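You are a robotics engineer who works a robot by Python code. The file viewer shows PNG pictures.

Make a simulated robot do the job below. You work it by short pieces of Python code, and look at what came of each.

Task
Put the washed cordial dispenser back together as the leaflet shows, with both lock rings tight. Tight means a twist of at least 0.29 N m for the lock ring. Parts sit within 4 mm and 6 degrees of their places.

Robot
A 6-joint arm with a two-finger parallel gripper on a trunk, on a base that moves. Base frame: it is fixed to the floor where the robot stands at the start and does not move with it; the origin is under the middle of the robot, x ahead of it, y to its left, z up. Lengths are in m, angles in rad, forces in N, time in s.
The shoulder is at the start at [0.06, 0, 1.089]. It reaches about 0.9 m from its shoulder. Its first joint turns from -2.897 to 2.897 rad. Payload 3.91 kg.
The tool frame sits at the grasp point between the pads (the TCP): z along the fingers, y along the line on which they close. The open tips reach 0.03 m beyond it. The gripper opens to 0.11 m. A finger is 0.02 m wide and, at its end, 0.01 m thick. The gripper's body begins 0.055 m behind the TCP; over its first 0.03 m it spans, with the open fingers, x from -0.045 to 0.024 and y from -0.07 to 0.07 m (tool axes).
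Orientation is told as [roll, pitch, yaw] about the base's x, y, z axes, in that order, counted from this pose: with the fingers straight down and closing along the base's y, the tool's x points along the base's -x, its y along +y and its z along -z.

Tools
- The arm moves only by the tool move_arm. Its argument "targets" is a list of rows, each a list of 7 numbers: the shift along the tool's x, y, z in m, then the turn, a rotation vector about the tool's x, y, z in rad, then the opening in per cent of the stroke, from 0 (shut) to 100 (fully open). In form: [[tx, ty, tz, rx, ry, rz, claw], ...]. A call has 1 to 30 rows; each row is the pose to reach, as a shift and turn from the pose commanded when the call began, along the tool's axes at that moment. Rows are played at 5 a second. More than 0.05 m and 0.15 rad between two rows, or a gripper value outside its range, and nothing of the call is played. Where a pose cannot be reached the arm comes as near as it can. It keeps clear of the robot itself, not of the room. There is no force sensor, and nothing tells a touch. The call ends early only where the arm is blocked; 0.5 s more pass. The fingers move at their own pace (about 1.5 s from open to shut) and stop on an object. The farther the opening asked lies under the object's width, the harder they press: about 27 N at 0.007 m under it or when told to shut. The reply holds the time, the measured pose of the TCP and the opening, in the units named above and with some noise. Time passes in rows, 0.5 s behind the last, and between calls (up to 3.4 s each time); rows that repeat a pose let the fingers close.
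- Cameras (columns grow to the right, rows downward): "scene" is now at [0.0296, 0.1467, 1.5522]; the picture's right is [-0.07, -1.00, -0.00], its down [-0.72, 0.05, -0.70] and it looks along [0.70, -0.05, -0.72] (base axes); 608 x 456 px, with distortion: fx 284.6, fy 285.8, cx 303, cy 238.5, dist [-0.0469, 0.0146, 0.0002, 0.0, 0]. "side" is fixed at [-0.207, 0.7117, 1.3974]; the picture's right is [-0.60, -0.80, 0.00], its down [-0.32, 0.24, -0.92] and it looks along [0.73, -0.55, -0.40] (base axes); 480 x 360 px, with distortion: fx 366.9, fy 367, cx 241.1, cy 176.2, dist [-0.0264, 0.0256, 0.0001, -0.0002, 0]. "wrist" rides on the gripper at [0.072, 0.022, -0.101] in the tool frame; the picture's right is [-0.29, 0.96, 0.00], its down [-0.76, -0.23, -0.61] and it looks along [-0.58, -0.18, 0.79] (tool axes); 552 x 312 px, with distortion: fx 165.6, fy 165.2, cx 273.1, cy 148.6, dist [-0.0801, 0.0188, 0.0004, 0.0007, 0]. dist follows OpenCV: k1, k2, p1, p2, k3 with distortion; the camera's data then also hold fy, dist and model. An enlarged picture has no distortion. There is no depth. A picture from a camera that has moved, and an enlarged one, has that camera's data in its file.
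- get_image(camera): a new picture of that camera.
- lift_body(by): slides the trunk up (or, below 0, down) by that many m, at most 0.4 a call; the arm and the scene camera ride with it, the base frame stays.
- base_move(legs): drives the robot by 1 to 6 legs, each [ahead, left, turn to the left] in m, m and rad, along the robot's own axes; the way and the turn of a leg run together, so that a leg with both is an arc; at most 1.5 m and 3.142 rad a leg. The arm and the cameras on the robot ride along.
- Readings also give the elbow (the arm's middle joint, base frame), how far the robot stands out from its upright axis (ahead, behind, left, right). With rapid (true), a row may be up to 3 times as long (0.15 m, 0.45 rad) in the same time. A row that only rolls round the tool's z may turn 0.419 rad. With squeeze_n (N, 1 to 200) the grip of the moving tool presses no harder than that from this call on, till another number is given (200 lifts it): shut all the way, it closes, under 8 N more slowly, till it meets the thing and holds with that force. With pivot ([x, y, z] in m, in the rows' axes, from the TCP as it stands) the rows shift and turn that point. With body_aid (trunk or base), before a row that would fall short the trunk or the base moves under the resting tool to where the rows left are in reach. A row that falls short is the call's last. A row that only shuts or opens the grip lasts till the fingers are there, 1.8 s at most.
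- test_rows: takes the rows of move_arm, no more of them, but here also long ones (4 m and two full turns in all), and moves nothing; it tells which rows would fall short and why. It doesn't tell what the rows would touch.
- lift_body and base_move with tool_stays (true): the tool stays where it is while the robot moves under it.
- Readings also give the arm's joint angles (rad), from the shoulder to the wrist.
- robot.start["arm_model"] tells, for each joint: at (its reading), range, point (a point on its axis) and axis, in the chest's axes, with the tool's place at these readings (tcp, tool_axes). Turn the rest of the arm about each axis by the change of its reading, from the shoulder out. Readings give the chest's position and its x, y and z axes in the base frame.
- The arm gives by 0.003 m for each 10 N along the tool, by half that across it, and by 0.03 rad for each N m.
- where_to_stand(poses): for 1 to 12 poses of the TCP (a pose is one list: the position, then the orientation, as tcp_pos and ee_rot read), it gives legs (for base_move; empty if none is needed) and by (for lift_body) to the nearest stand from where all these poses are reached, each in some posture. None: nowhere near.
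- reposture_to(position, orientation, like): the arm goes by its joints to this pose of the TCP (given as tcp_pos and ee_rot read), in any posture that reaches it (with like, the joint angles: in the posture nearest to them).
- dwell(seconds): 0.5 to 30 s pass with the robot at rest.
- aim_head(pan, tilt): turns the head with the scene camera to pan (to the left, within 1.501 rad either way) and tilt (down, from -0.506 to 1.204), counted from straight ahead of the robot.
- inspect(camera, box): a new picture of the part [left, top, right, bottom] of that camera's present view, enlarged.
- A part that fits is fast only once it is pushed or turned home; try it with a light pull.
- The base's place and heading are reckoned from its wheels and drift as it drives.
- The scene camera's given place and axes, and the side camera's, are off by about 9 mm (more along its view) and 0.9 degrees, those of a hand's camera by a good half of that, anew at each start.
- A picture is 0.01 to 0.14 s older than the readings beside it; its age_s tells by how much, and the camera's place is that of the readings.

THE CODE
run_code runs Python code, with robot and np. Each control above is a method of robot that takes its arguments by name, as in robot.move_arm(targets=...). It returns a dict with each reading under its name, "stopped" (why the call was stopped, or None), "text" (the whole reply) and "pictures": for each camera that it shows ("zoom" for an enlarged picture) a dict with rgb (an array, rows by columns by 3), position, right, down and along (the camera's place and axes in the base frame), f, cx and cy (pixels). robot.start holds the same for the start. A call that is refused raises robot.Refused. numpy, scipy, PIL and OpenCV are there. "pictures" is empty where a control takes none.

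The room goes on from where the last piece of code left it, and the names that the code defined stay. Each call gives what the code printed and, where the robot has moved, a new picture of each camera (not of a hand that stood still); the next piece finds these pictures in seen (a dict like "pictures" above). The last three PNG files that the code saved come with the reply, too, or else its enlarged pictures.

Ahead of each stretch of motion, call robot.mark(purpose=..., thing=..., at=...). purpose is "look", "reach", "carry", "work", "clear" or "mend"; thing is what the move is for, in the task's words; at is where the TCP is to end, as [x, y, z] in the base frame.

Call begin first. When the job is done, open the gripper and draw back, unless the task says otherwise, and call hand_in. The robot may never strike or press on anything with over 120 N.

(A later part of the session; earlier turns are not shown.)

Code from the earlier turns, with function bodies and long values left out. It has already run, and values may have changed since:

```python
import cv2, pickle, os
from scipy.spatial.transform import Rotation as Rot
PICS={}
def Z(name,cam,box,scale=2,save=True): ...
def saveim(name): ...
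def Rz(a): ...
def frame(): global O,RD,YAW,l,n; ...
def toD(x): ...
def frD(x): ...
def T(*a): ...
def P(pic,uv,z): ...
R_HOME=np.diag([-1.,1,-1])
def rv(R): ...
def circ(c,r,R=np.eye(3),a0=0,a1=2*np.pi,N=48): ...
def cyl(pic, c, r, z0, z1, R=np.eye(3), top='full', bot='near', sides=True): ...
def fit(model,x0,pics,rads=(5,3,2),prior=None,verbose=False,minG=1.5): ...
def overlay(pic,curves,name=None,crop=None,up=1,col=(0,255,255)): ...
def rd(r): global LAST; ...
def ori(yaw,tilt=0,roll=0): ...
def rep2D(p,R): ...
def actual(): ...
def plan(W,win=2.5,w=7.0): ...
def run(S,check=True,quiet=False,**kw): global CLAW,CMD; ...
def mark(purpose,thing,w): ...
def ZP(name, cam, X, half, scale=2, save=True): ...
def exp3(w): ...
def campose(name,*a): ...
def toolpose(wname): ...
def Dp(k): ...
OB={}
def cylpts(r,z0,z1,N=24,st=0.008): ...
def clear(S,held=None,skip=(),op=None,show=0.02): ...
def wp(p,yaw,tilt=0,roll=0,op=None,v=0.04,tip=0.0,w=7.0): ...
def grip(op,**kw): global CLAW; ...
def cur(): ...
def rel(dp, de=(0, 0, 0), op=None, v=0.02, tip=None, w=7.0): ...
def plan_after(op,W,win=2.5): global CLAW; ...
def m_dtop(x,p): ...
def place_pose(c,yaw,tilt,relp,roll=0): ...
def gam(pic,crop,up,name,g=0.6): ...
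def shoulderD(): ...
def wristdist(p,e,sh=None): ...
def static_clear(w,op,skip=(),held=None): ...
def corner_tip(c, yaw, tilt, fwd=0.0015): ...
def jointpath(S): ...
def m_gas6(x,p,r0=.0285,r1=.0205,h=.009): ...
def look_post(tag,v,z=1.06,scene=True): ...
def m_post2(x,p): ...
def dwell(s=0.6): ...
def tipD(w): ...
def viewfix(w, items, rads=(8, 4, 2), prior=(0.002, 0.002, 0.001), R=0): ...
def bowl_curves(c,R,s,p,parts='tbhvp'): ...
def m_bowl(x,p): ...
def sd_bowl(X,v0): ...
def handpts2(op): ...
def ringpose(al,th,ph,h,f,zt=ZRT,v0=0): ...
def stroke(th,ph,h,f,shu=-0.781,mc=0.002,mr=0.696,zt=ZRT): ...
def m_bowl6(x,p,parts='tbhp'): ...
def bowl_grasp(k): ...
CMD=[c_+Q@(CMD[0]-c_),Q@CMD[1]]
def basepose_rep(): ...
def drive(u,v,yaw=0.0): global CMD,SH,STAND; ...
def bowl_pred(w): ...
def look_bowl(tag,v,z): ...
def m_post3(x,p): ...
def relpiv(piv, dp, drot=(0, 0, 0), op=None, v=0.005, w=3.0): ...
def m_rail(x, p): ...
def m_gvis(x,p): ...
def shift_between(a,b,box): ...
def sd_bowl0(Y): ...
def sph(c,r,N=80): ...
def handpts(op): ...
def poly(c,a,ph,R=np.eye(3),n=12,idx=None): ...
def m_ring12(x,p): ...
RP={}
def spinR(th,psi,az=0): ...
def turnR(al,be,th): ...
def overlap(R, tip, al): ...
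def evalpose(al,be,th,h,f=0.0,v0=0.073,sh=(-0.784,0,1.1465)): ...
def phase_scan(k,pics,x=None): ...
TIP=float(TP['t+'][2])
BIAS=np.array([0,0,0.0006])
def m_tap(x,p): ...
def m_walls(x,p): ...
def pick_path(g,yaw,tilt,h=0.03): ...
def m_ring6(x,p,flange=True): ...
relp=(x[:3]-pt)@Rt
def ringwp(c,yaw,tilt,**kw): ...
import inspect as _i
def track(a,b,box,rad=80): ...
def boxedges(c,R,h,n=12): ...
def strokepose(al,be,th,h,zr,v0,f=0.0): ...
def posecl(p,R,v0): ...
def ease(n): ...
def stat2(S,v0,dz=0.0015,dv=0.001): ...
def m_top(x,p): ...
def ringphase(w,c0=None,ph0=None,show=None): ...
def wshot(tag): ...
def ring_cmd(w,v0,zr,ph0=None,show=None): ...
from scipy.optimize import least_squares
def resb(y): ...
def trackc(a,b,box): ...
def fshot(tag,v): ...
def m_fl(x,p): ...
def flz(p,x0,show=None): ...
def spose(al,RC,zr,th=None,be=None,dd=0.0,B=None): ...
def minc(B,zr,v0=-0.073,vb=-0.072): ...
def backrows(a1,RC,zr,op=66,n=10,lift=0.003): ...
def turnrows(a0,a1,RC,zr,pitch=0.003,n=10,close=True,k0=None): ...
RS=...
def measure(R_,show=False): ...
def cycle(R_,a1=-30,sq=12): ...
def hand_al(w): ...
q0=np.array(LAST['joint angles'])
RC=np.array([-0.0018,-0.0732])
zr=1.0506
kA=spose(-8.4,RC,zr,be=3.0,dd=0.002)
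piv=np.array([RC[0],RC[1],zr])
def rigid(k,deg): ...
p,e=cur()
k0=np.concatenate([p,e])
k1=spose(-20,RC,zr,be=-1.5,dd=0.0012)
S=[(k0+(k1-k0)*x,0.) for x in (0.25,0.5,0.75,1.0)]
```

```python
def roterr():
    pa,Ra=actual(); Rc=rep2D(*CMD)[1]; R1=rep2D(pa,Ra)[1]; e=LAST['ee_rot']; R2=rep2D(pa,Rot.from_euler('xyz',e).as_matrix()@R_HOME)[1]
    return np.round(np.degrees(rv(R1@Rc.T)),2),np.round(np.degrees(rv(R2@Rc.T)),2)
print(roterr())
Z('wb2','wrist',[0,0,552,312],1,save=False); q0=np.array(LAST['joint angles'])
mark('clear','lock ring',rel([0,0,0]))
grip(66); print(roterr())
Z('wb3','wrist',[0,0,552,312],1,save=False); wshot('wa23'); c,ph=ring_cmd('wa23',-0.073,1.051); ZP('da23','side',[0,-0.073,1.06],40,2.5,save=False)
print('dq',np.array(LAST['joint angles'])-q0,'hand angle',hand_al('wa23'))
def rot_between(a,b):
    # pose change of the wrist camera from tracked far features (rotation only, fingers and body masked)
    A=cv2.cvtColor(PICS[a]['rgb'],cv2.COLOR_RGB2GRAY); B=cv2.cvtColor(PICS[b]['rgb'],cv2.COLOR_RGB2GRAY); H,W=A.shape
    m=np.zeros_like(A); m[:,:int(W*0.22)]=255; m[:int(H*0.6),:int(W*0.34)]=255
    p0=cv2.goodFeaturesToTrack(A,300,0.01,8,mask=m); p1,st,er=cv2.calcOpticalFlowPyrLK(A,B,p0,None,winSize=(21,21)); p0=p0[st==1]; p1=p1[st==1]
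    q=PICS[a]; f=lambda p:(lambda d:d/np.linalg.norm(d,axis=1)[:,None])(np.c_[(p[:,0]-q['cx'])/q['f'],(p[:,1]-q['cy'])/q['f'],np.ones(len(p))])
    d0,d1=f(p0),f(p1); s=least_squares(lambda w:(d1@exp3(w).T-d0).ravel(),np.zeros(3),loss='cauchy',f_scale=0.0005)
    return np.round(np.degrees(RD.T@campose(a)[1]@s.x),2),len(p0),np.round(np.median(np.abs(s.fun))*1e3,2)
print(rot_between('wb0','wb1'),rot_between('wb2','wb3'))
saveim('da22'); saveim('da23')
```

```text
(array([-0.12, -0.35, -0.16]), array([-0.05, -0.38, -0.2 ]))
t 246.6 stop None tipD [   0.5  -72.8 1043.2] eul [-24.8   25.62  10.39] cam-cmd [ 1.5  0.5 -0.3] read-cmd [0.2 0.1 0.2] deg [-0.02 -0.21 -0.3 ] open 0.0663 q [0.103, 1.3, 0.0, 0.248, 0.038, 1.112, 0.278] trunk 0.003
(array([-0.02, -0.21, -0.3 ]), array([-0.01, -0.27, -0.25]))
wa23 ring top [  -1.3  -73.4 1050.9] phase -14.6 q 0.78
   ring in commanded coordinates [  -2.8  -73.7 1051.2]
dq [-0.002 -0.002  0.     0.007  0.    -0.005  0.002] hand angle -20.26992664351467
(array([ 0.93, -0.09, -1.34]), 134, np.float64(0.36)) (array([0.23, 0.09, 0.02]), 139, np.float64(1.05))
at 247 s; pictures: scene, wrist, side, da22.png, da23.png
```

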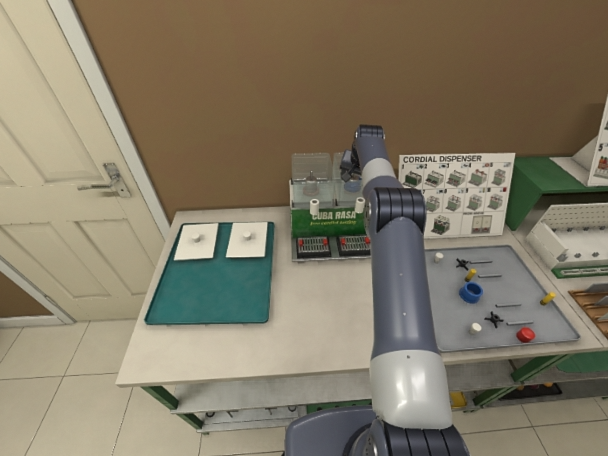

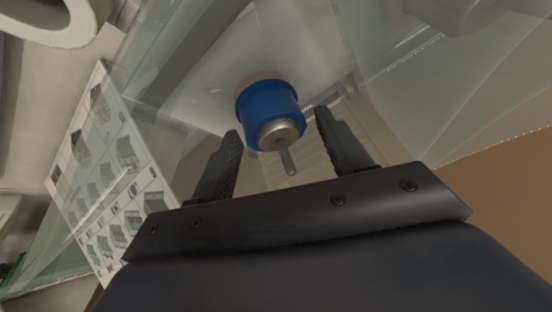

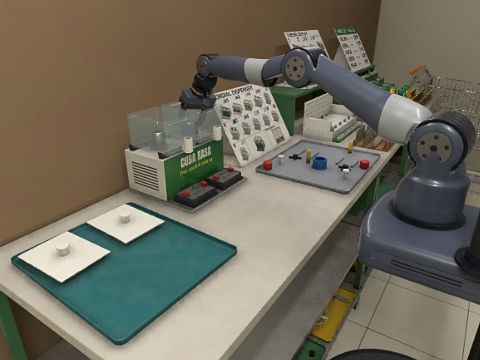

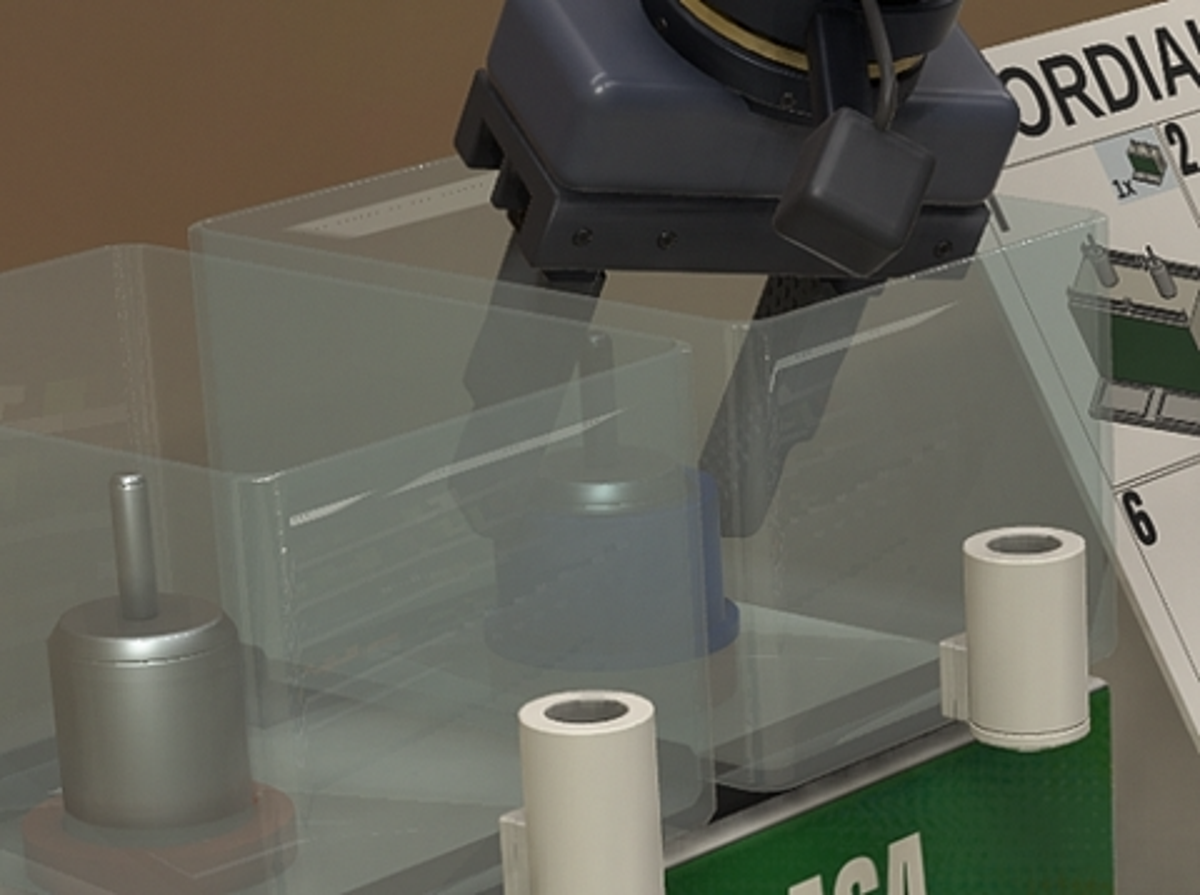

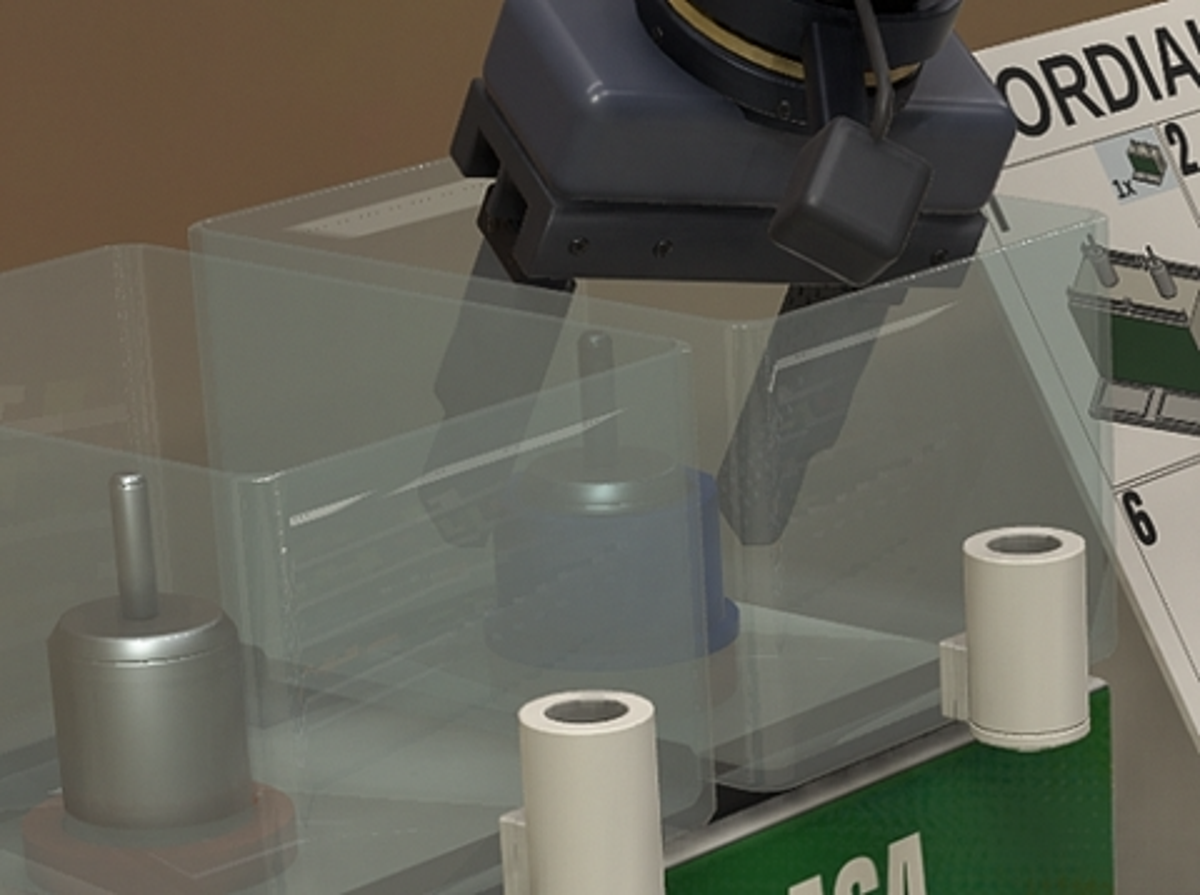

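```python
RC=np.array([-0.0020,-0.0740]); zr=1.0508; piv=np.array([RC[0],RC[1],zr])
for al in (15.4,10):
    print(al,[(be,round(posecl(k[:3]+[0,0.001,0.0003],ori(*k[3:]),-0.072)[0]*1e3,1)) for be in (-7,-6,-5,-4,-3,-2,-1,0,1) for k in [spose(al,RC,zr,be=be,dd=0.001)]])
backrows.al=-20
B=backrows(15.4,RC,zr,n=6)[1:]; kA=spose(15.4,RC,zr,be=-1.0,dd=0.001); d=kA-B[-1][0]
B=[(k+d*((i+1)/len(B))**2,cl) for i,(k,cl) in enumerate(B)]
S=B+[(kA,0.)]+[(rigid(kA,-5*x),0.) for x in (0.25,0.5,0.75,1.0)]
print([round(posecl(k[:3]+[0,0.001,0.0003],ori(*k[3:]),-0.072)[0]*1e3,1) for k,cl in S]); stat2(S,-0.072,0.0003,0.001)
mark('work','lock ring',dict(p=S[-1][0][:3]))
run(S,squeeze_n=25); print(roterr()); wshot('wa24'); c,ph=ring_cmd('wa24',-0.073,1.051); ZP('da24','side',[0,-0.073,1.06],40,2.5,save=False)
print(track('da23','da24',RS['tapbox'],20),'hand angle',hand_al('wa24'))
saveim('wa24')
```

```text
15.4 [(-7, np.float64(0.2)), (-6, np.float64(0.9)), (-5, np.float64(1.7)), (-4, np.float64(2.5)), (-3, np.float64(3.3)), (-2, np.float64(2.6)), (-1, np.float64(1.7)), (0, np.float64(0.9)), (1, np.float64(0.0))]
10 [(-7, np.float64(1.7)), (-6, np.float64(2.5)), (-5, np.float64(3.3)), (-4, np.float64(4.1)), (-3, np.float64(3.6)), (-2, np.float64(3.0)), (-1, np.float64(2.3)), (0, np.float64(1.7)), (1, np.float64(1.1))]
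[np.float64(2.6), np.float64(3.8), np.float64(5.9), np.float64(4.1), np.float64(2.8), np.float64(1.7), np.float64(1.7), np.float64(2.6), np.float64(3.5), np.float64(2.9), np.float64(2.2)]
rows 11 body 1.7 cam 19.3 reach 0.6889
t 250.0 stop None tipD [  -0.5  -73.3 1045.6] eul [15.08 25.46 -8.97] cam-cmd [0.9 0.5 1.1] read-cmd [-1.  -0.1  1. ] deg [0.13 0.4  0.74] open 0.0522 q [0.096, 1.306, 0.0, 0.23, 0.003, 1.136, -0.326] trunk 0.003
(array([0.13, 0.4 , 0.74]), array([0.1 , 0.41, 0.71]))
wa24 ring top [   0.1  -72.8 1051.9] phase 14.1 q 0.75
   ring in commanded coordinates [  -0.6  -73.6 1050.8]
[-0.0326 -0.0925] hand angle 11.197671038948776
at 250 s; pictures: scene, wrist, side, wa24.png
```

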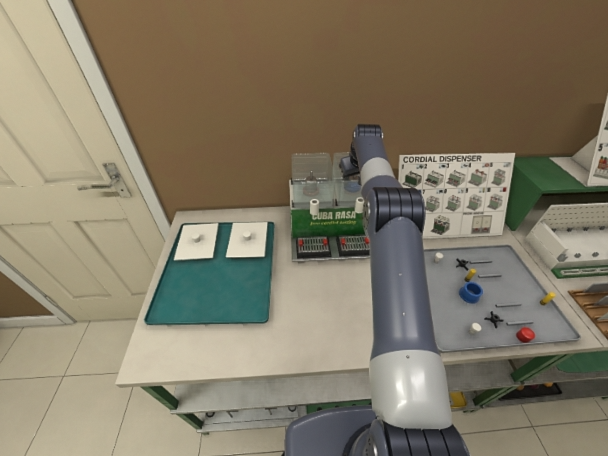

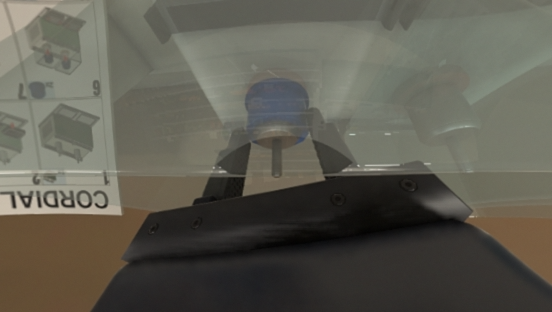

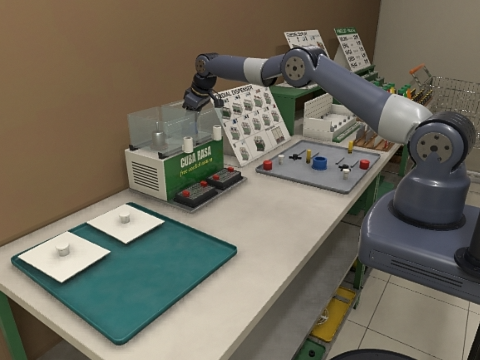

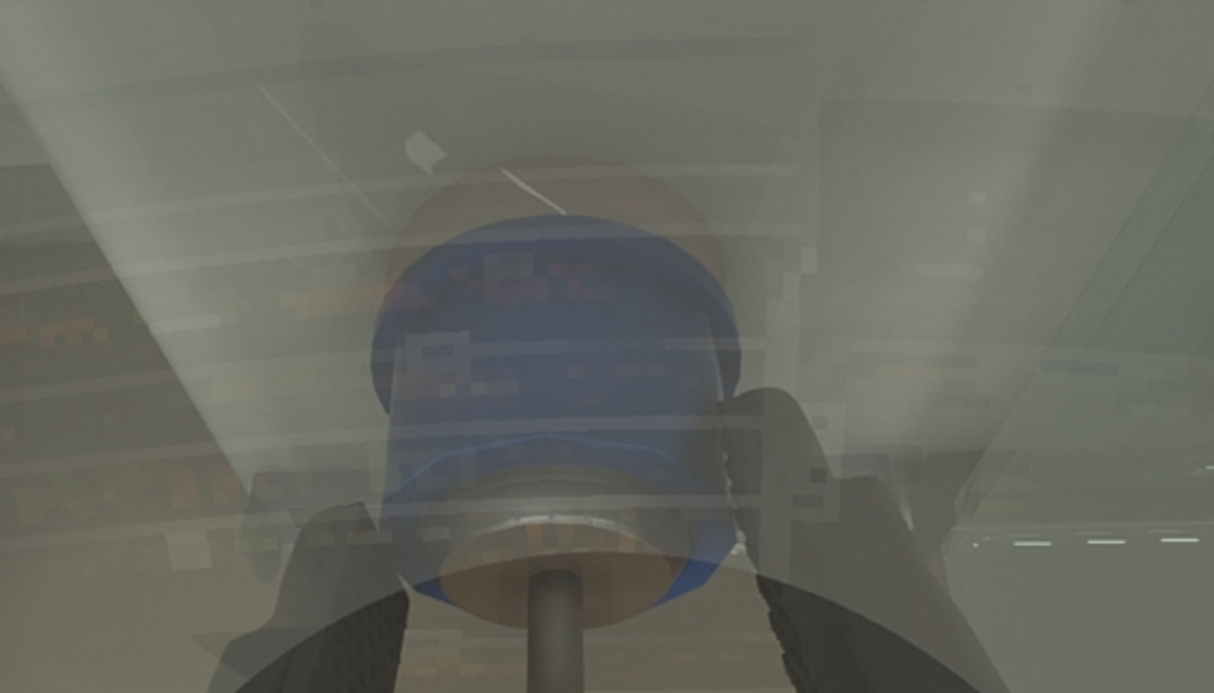

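```python
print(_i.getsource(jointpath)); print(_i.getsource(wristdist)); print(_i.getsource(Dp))
cB=toD(RP['riB'][:3]); print(cB*1000,np.degrees(RP['riB'][3]-YAW),Dp('riB'))
yB=-22.6; TB=29.0
p,e=cur(); t0=p+ori(*e)[:,2]*TIP
W=[wp(t0+[-0.001,0,0.016],6,27.5,-3.5,v=0.012,tip=TIP),wp([-0.022,-0.074,1.10],0,29,0,v=0.03,tip=TIP),wp([-0.075,-0.080,1.145],-3,29,v=0.04,tip=TIP),wp([-0.17,-0.16,1.14],-10,29,v=0.045,op=76,tip=TIP),wp(cB+[-0.02,0.02,0.12],yB,TB,v=0.045,tip=TIP),wp(cB+[0,0,0.022],yB,TB,v=0.03,tip=TIP)]
S=plan_after(66,W); clear(S[1:],show=0.03); print(wristdist(S))
```

```text
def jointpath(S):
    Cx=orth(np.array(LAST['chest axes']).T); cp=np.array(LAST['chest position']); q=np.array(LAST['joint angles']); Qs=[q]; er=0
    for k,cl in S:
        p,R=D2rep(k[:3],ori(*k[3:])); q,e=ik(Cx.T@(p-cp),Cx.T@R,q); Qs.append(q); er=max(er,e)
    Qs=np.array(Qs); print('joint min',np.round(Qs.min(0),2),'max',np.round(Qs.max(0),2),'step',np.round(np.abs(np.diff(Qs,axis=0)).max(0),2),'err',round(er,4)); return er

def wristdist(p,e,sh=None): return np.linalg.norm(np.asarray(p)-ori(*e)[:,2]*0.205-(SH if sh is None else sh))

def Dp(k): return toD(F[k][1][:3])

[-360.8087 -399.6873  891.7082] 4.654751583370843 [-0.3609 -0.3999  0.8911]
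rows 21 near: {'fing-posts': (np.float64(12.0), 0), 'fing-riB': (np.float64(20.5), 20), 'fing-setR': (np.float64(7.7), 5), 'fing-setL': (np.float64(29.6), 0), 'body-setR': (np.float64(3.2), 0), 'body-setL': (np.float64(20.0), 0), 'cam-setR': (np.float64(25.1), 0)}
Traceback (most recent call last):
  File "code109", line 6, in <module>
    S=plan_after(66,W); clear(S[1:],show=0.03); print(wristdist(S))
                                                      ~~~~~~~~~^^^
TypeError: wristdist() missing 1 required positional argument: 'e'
at 250 s; pictures: none, as the robot has not moved
```

```python
def maxreach(S): return round(max(wristdist(k[:3],k[3:]) for k,cl in S),4)
W=[wp(t0+[-0.001,0,0.016],6,27.5,-3.5,v=0.012,tip=TIP),wp([-0.022,-0.074,1.11],0,29,0,v=0.03,tip=TIP),wp([-0.07,-0.078,1.16],-3,29,v=0.04,tip=TIP),wp([-0.17,-0.16,1.15],-10,29,v=0.045,op=76,tip=TIP),wp(cB+[-0.02,0.02,0.12],yB,TB,v=0.045,tip=TIP),wp(cB+[0,0,0.022],yB,TB,v=0.03,tip=TIP)]
S=plan_after(66,W); clear(S[1:],show=0.03); print(maxreach(S)); jointpath(S)
mark('clear','lock ring',W[2]); run(S[:1],quiet=True)
mark('reach','lock ring',wp(cB+[0,0,-0.006],yB,TB,tip=TIP)); run(S[1:])
wshot('wB0'); Z('wB0z','wrist',[150,20,400,160],2,save=False); saveim('wB0z')
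```

```text
rows 21 near: {'fing-posts': (np.float64(12.0), 0), 'fing-riB': (np.float64(20.5), 20), 'fing-setR': (np.float64(11.0), 0), 'fing-setL': (np.float64(29.6), 0), 'body-setR': (np.float64(3.3), 0), 'body-setL': (np.float64(20.1), 0), 'cam-setR': (np.float64(25.1), 0)}
0.6882
joint min [ 0.09  0.6   0.    0.23 -0.    0.35 -1.04] max [ 0.84  1.31  0.    1.55  0.67  1.14 -0.09] step [0.08 0.11 0.   0.16 0.07 0.07 0.12] err 0.0
t 255.1 stop None tipD [-363.2 -400.7  912.8] eul [-22.79  29.05   0.04] cam-cmd [-2.4 -1.  -0.3] read-cmd [-2.1 -0.2  1.1] deg [ 0.01 -0.06 -0.17] open 0.0762 q [0.845, 0.937, 0.0, 1.473, 0.691, 0.337, -1.059] trunk 0.003
at 255 s; pictures: scene, wrist, side, wB0z.png
```

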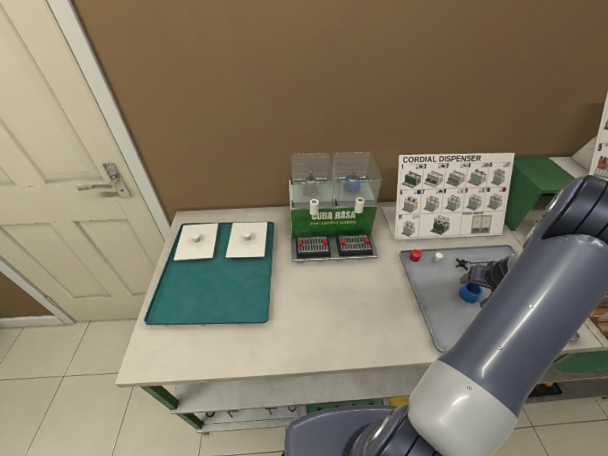

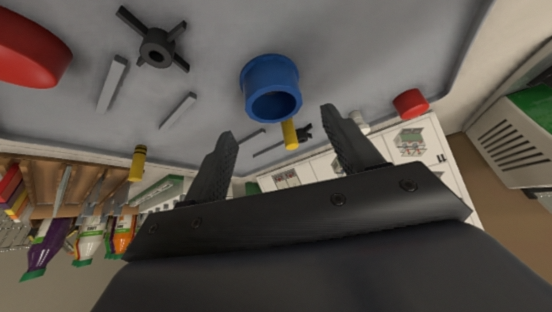

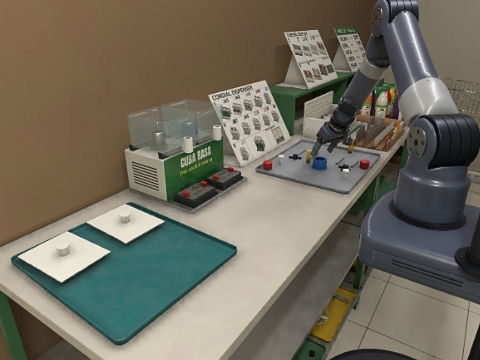

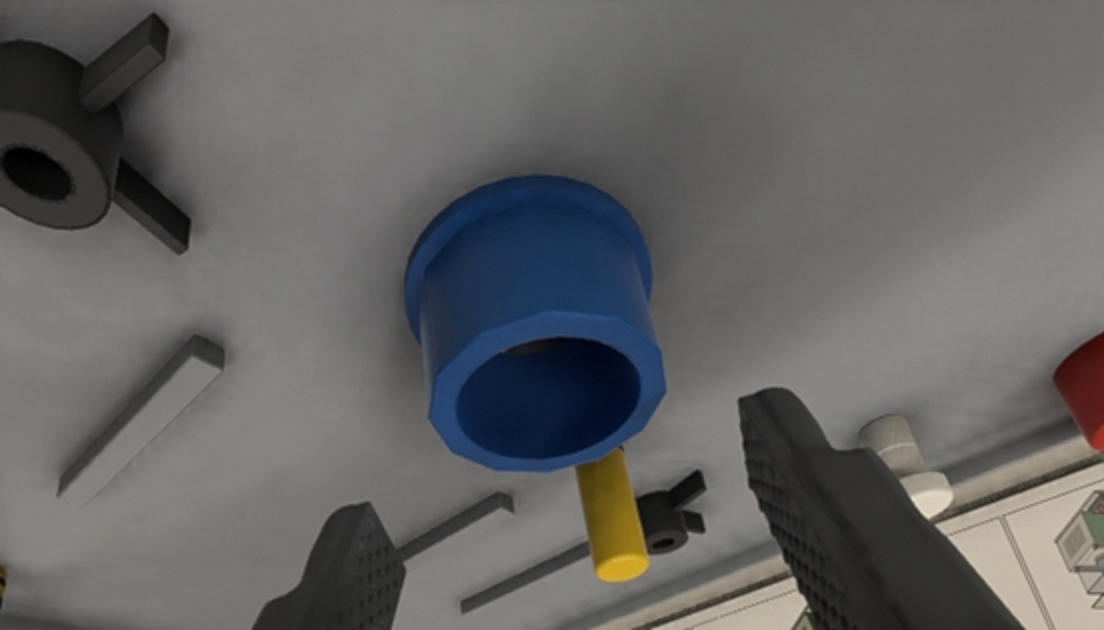

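```python
def m_topf(x,p): return poly(x[:3],0.0259,x[3])+[circ(x[:3],.0205)]+cyl(p,x[:3],.0295,-.0345,-.0315,top=None,sides=False)
x=fit(m_topf,[*frD(cB),YAW+np.radians(7)],['wB0'],rads=(14,8,4,2),prior=[.003,.003,.001,1]); print(np.round(toD(x[:3])*1e3,1),np.degrees(x[3]-YAW),fit.q)
overlay('wB0',m_topf(x,'wB0'),'o1')
pT,RT=toolpose('wB0'); p,e=cur(); cc=p+ori(*e)@(RT.T@(x[:3]-pT)); print('in commanded coordinates',np.round(cc*1e3,1)); xB=x
ZP('sT','scene',[-0.03,0,1.06],55,2); ZP('dT','side',[-0.03,0,1.06],50,2.5)
```

```text
[-363.9 -398.5  891.3] 7.627200034862445 0.99375
in commanded coordinates [-361.5 -397.5  891.6]
at 255 s; pictures: o1.png, sT.png, dT.png
```

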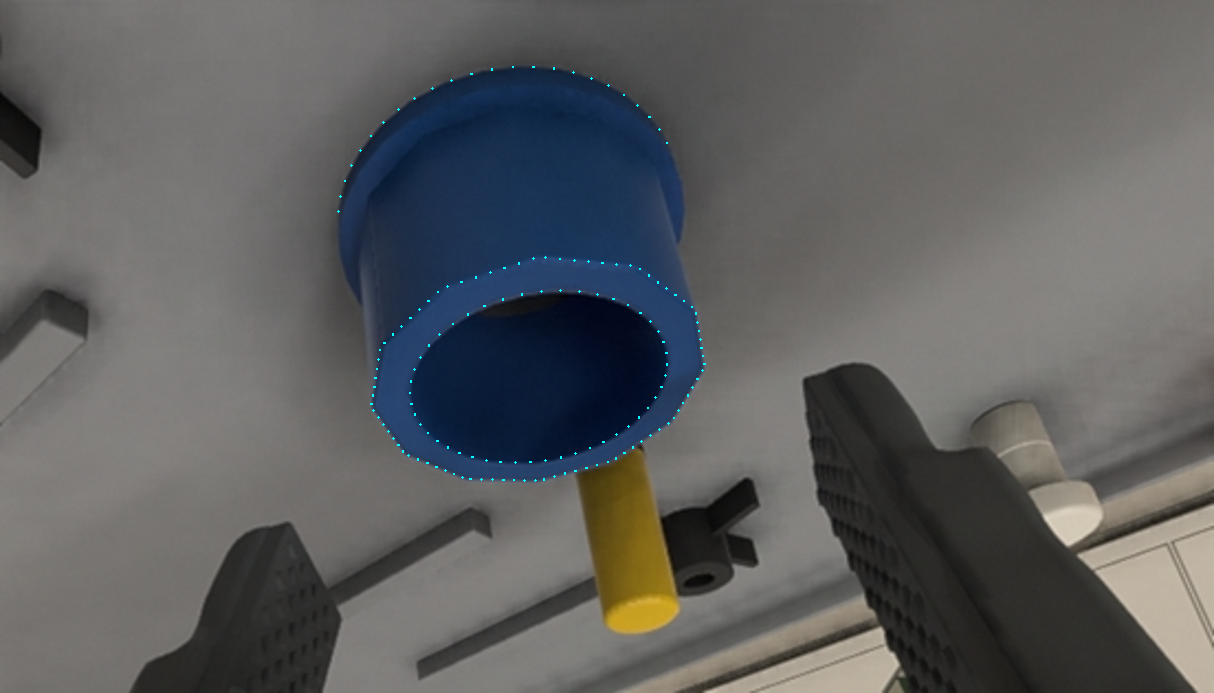

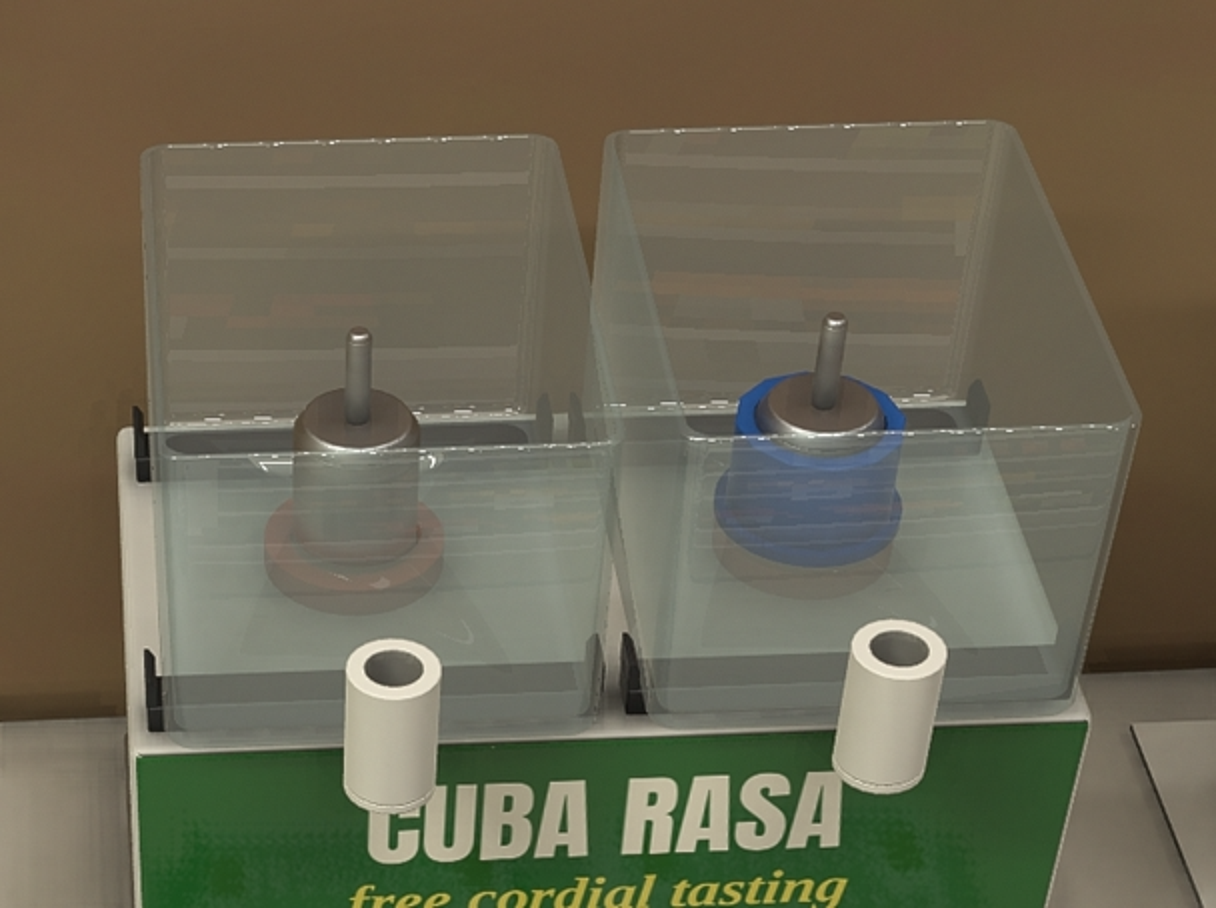

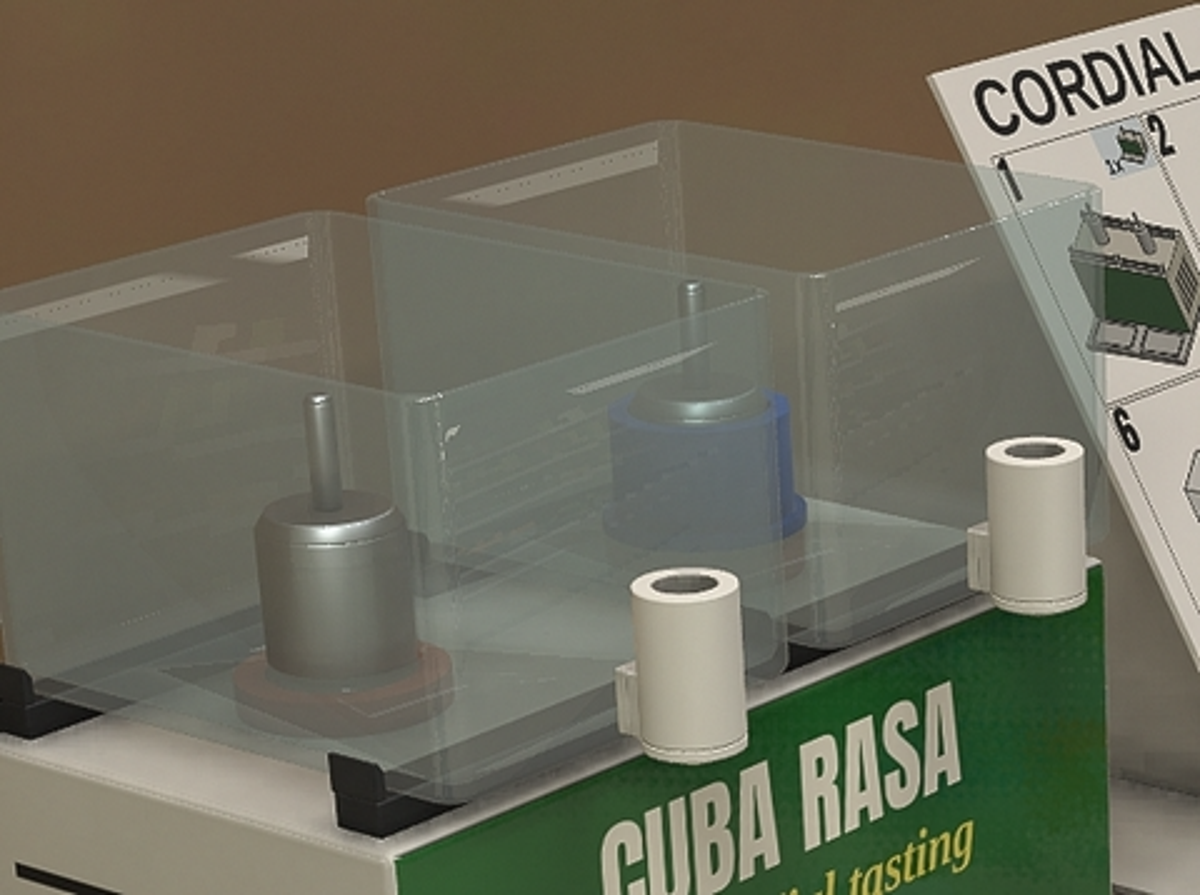

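```python
fw=np.array([np.cos(np.radians(-22.3)),np.sin(np.radians(-22.3)),0])
w=wp(cc+BIAS+fw*0.0008+[0,0,-0.0065],-22.3,TB,v=0.012,tip=TIP)
S=plan([w]); clear(S,skip=('riB',),show=0.03)
k=S[-1][0]; run(S+[(k,0.)],squeeze_n=12)
wshot('wB1'); x=fit(m_topf,xB,['wB1'],rads=(14,8,4,2),prior=[.003,.003,.002,1]); print(np.round(toD(x[:3])*1e3,1),np.degrees(x[3]-YAW),fit.q)
pT,RT=toolpose('wB1'); relpA=relp.copy(); relp=RT.T@(x[:3]-pT); print(relpA,relp,'tip depth',(x[2]-(pT+RT[:,2]*TIP)[2])*1e3); overlay('wB1',m_topf(x,'wB1'),'o1')
```

```text
rows 5 near: {'fing-table': (np.float64(23.5), 4)}
t 258.1 stop None tipD [-361.7 -398.   884.4] eul [-22.8   28.88   0.08] cam-cmd [-0.9 -0.1 -0.7] read-cmd [-2.5  1.2  0.8] deg [ 0.11  0.09 -0.46] open 0.0517 q [0.838, 0.998, 0.0, 1.466, 0.784, 0.3, -1.154] trunk 0.003
[-362.8 -397.3  890.8] 7.169656480339579 0.8625
[-0.0034  0.0002  0.0193] [-0.002   0.0001  0.0204] tip depth 6.424880251902465
at 258 s; pictures: scene, wrist, side, o1.png
```

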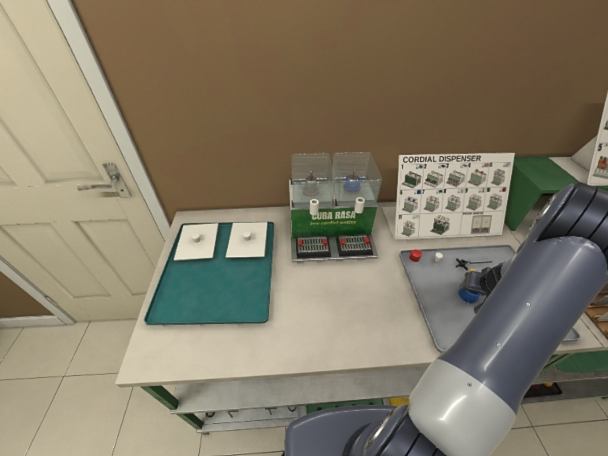

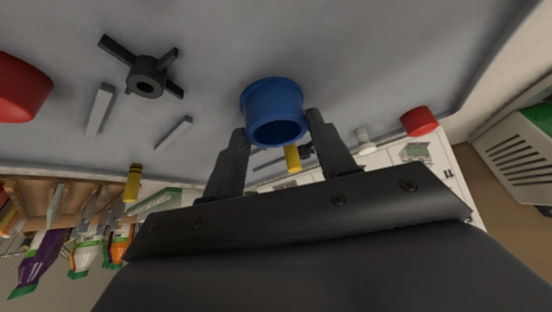

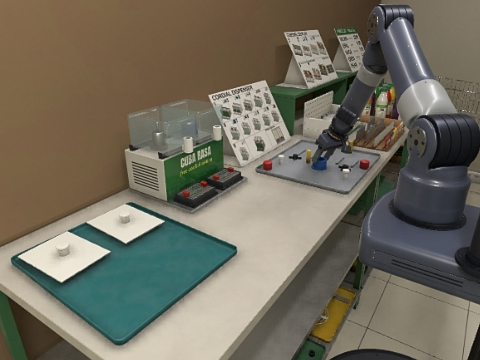

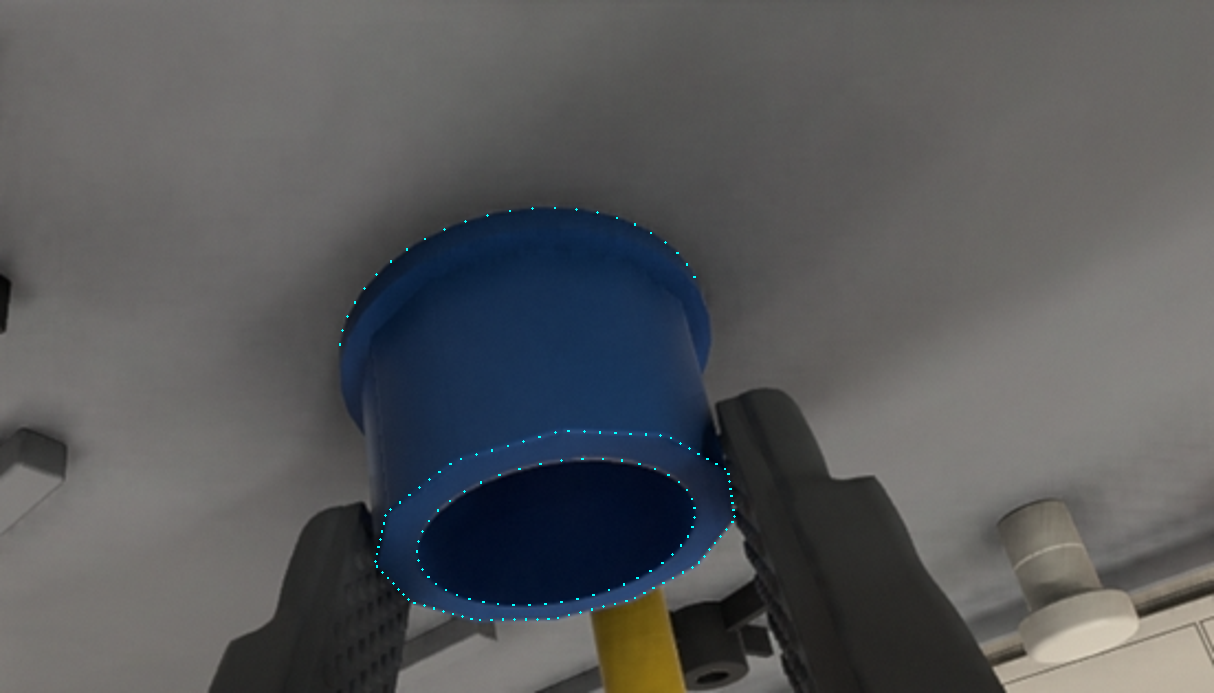

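```python
OB.pop('riB',None)
Rg=RD.T@toolpose('wB1')[1]
held=(np.concatenate([cylpts(.027,-.0345,0),cylpts(.0295,-.0345,-.0315)])@Rg)+relp
p,e=cur(); c0=p+ori(*e)@relp
W=[ringwp(c0+[0,0,0.05],-22.3,TB,v=0.025),ringwp(c0+[0.02,0.05,0.13],-18,TB,v=0.045),ringwp([-0.20,-0.06,1.16],-3,TB,v=0.045),ringwp([-0.13,0.05,1.178],0,31,v=0.045),ringwp([-0.055,0.073,1.168],0,35,v=0.035),ringwp([-0.03,0.073,1.138],0,34,v=0.025),ringwp([-0.002,0.073,1.130],0,34,v=0.015),ringwp([-0.001,0.073,1.112],0,31,v=0.012),ringwp([-0.0005,0.0725,1.096],0,TB,v=0.01)]
S=plan(W); clear(S,held=held,op=0.052,show=0.025); print(maxreach(S)); jointpath(S)
```

```text
rows 26 near: {'fing-posts': (np.float64(22.1), 25), 'fing-setL': (np.float64(21.0), 25), 'held-table': (np.float64(2.9), 0), 'held-posts': (np.float64(7.4), 25), 'held-piA': (np.float64(23.2), 0), 'held-setL': (np.float64(14.4), 17)}
0.6916
joint min [-0.12  0.52  0.    0.18 -0.08  0.3  -1.15] max [0.84 1.27 0.   1.55 0.78 1.18 0.15] step [0.09 0.09 0.   0.13 0.08 0.06 0.11] err 0.0
at 258 s; pictures: none, as the robot has not moved
```

```python
mark('carry','lock ring',ringwp([0,0.073,1.057],0,TB))
run(S); look_post('b0',0.073,1.07)
x=fit(lambda x,p:m_ring6(x,p),[*frD(np.array([0,0.073,1.096])),0,0,YAW],['wb0'],rads=(14,8,4,2),prior=[.003,.003,.002,.05,.05,1]); print('ring',np.round(toD(x[:3])*1e3,1),np.round(np.degrees(RD.T@[x[3],x[4],0]),1),np.degrees(x[5]-YAW),fit.q)
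pT,RT=toolpose('wb0'); print(RT.T@(x[:3]-pT),relp)
xp=fit(m_post2,frD(np.array([0.0005,0.073,1.0016])),['wb0'],rads=(8,4,2),prior=[.002,.002,.0003]); print('post',np.round(toD(xp)*1e3,1),fit.q)
overlay('wb0',m_ring6(x,'wb0')+m_post3(xp,'wb0'),'o1'); overlay('db0',m_ring6(x,'db0')+m_post3(xp,'db0'),'o2'); overlay('sb0',m_ring6(x,'sb0')+m_post3(xp,'sb0'),'o3')
```

```text
t 264.1 stop None tipD [   2.3   73.2 1089.9] eul [-0.01 29.32 -0.03] cam-cmd [1.3 0.9 0.9] read-cmd [0.  0.7 0.5] deg [-0.03 -0.32 -0.03] open 0.0517 q [-0.108, 1.255, 0.0, 0.211, -0.058, 1.166, 0.117] trunk 0.003
ring [   1.1   73.4 1096.3] [-0.1  0.2  0. ] 0.6677755541157303 0.9691358024691358
[-0.0021  0.0001  0.0204] [-0.002   0.0001  0.0204]
post [  -1.4   72.  1001.6] 0.3448275862068966
at 264 s; pictures: scene, wrist, side, o1.png, o2.png, o3.png
```

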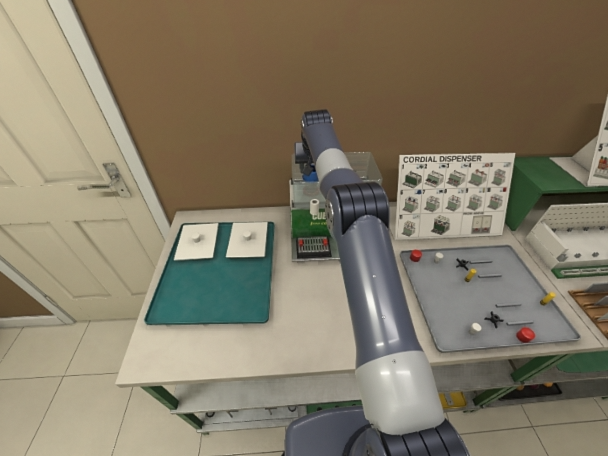

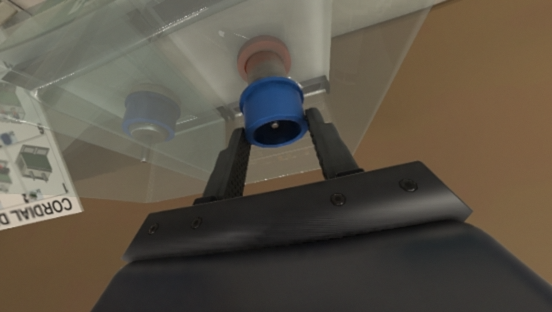

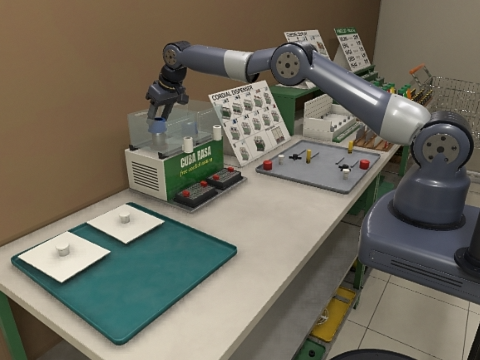

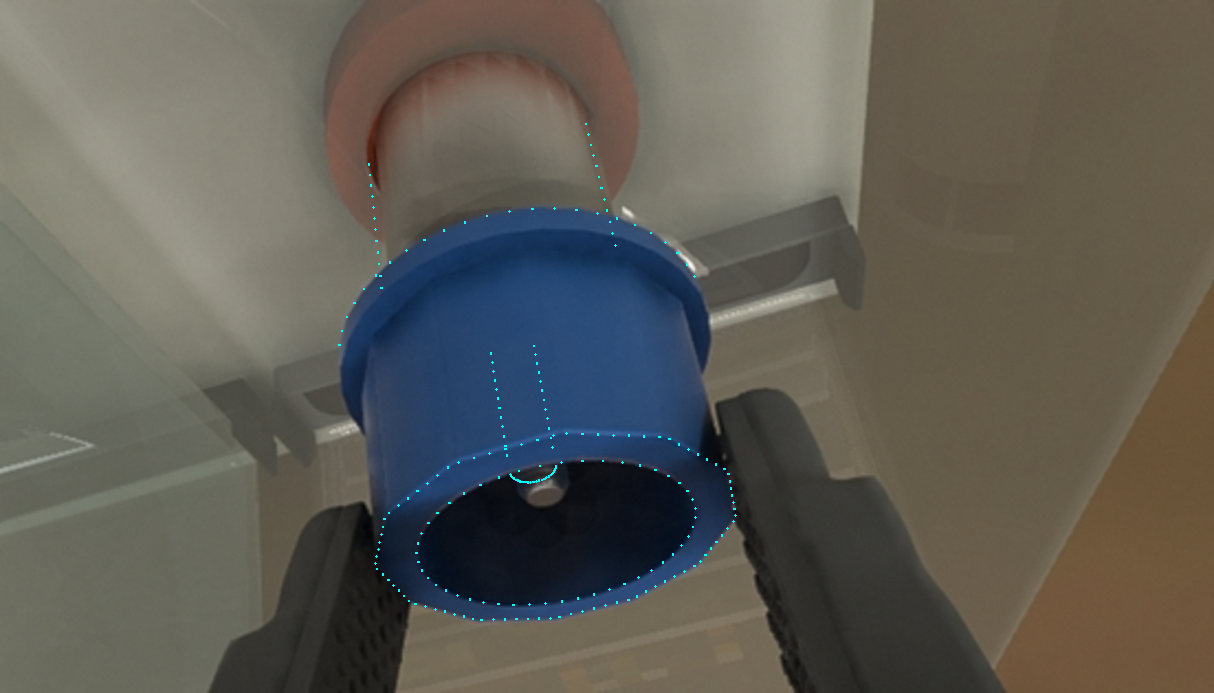

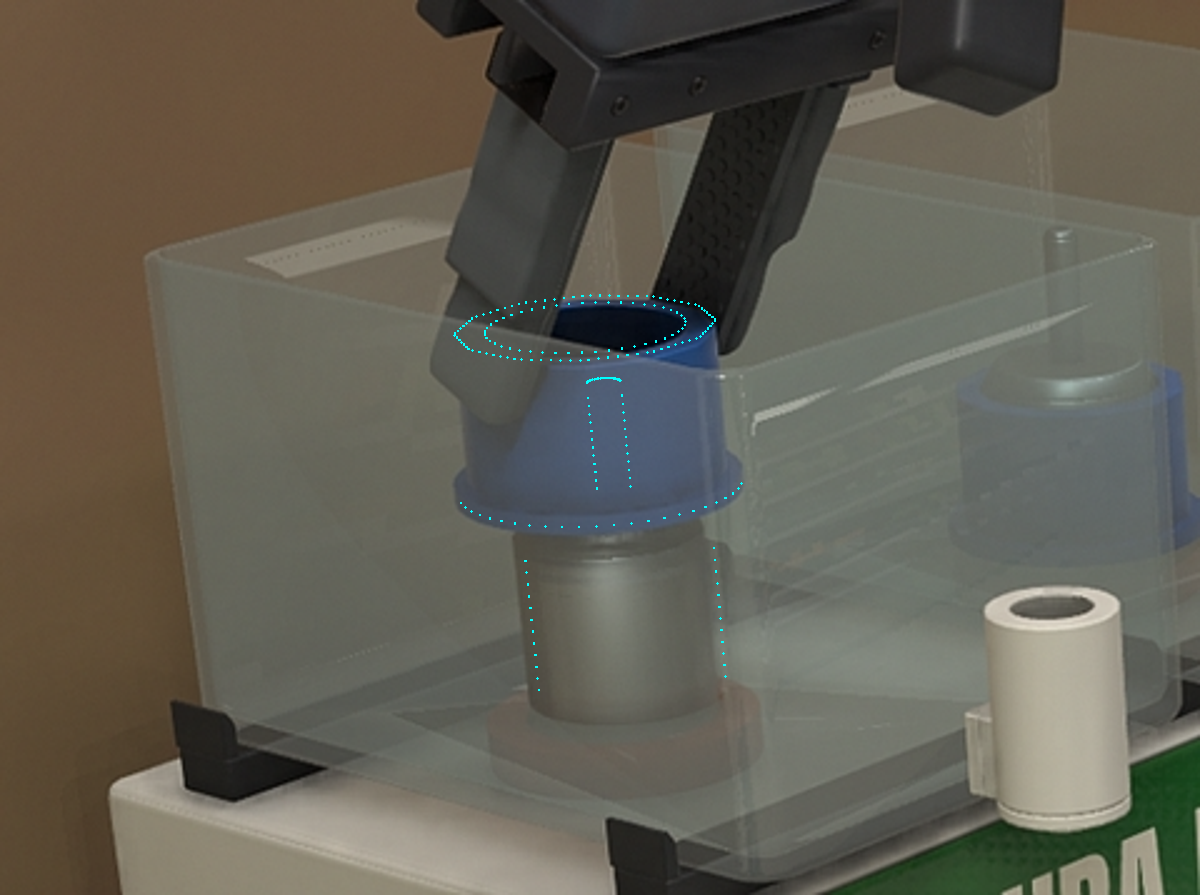

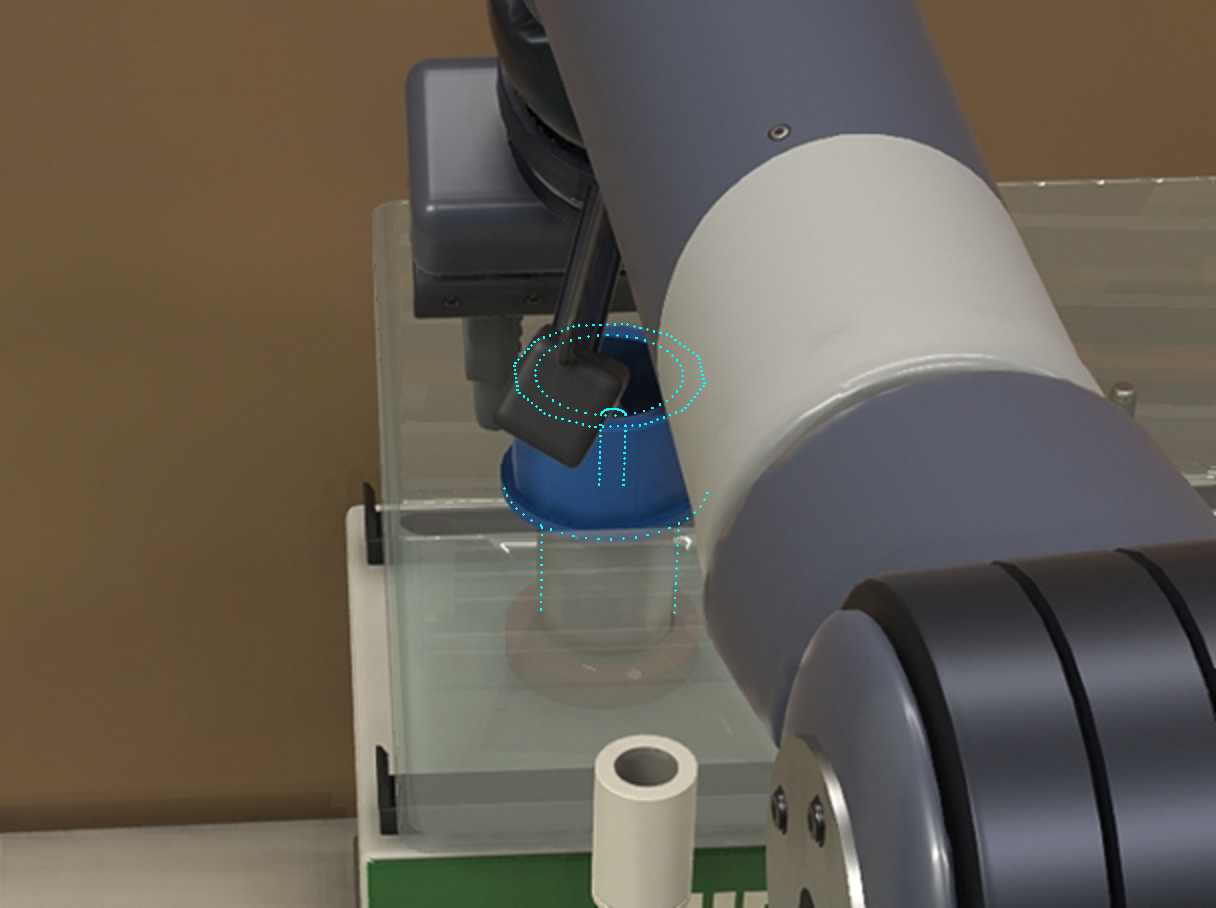

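```python
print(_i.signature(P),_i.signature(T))
xs=fit(lambda x,p:[circ(x,.0029,N=24)],frD(np.array([0.0005,0.0735,1.0865])),['wb0'],rads=(5,3,2),prior=[.003,.003,.0001]); print('shaft',np.round(toD(xs)*1e3,1),fit.q)
xs0=fit(lambda x,p:[circ(x,.0029,N=24)],frD(np.array([0.0005,-0.0735,1.0865])),['wa0'],rads=(5,3,2),prior=[.003,.003,.0001]); print('shaft A',np.round(toD(xs0)*1e3,1),fit.q, 'ring A',toD(toolpose('wa0')[0]+toolpose('wa0')[1]@relpA)*1e3)
xp=fit(lambda x,p:cyl(p,[x[0],x[1],0],.0196,1.018,1.048,top=None,bot=None),frD(np.array([0.0005,0.073,1.0016]))[:2],['db0','sb0','wb0'],rads=(6,4,2),prior=[.002,.002]); print('post',np.round(toD(np.r_[xp,1])*1e3,1),fit.q)
xr=fit(lambda x,p:cyl(p,x,.0295,-.0345,-.0315,top=None,sides=True) if p!='wb0' else m_ring6(np.r_[x,0,0,YAW+0.01],p),x[:3],['db0','wb0'],rads=(6,4,2),prior=[.002,.002,.002]); print('ring',np.round(toD(xr)*1e3,1),fit.q)
overlay('wb0',[circ(xs,.0029,N=24)],'o1',crop=(440,400,660,560),up=4)
```

```text
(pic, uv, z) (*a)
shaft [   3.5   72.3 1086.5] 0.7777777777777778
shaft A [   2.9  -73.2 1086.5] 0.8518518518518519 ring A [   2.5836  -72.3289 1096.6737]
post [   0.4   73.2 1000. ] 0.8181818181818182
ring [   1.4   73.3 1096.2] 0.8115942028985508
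at 264 s; pictures: o1.png
```

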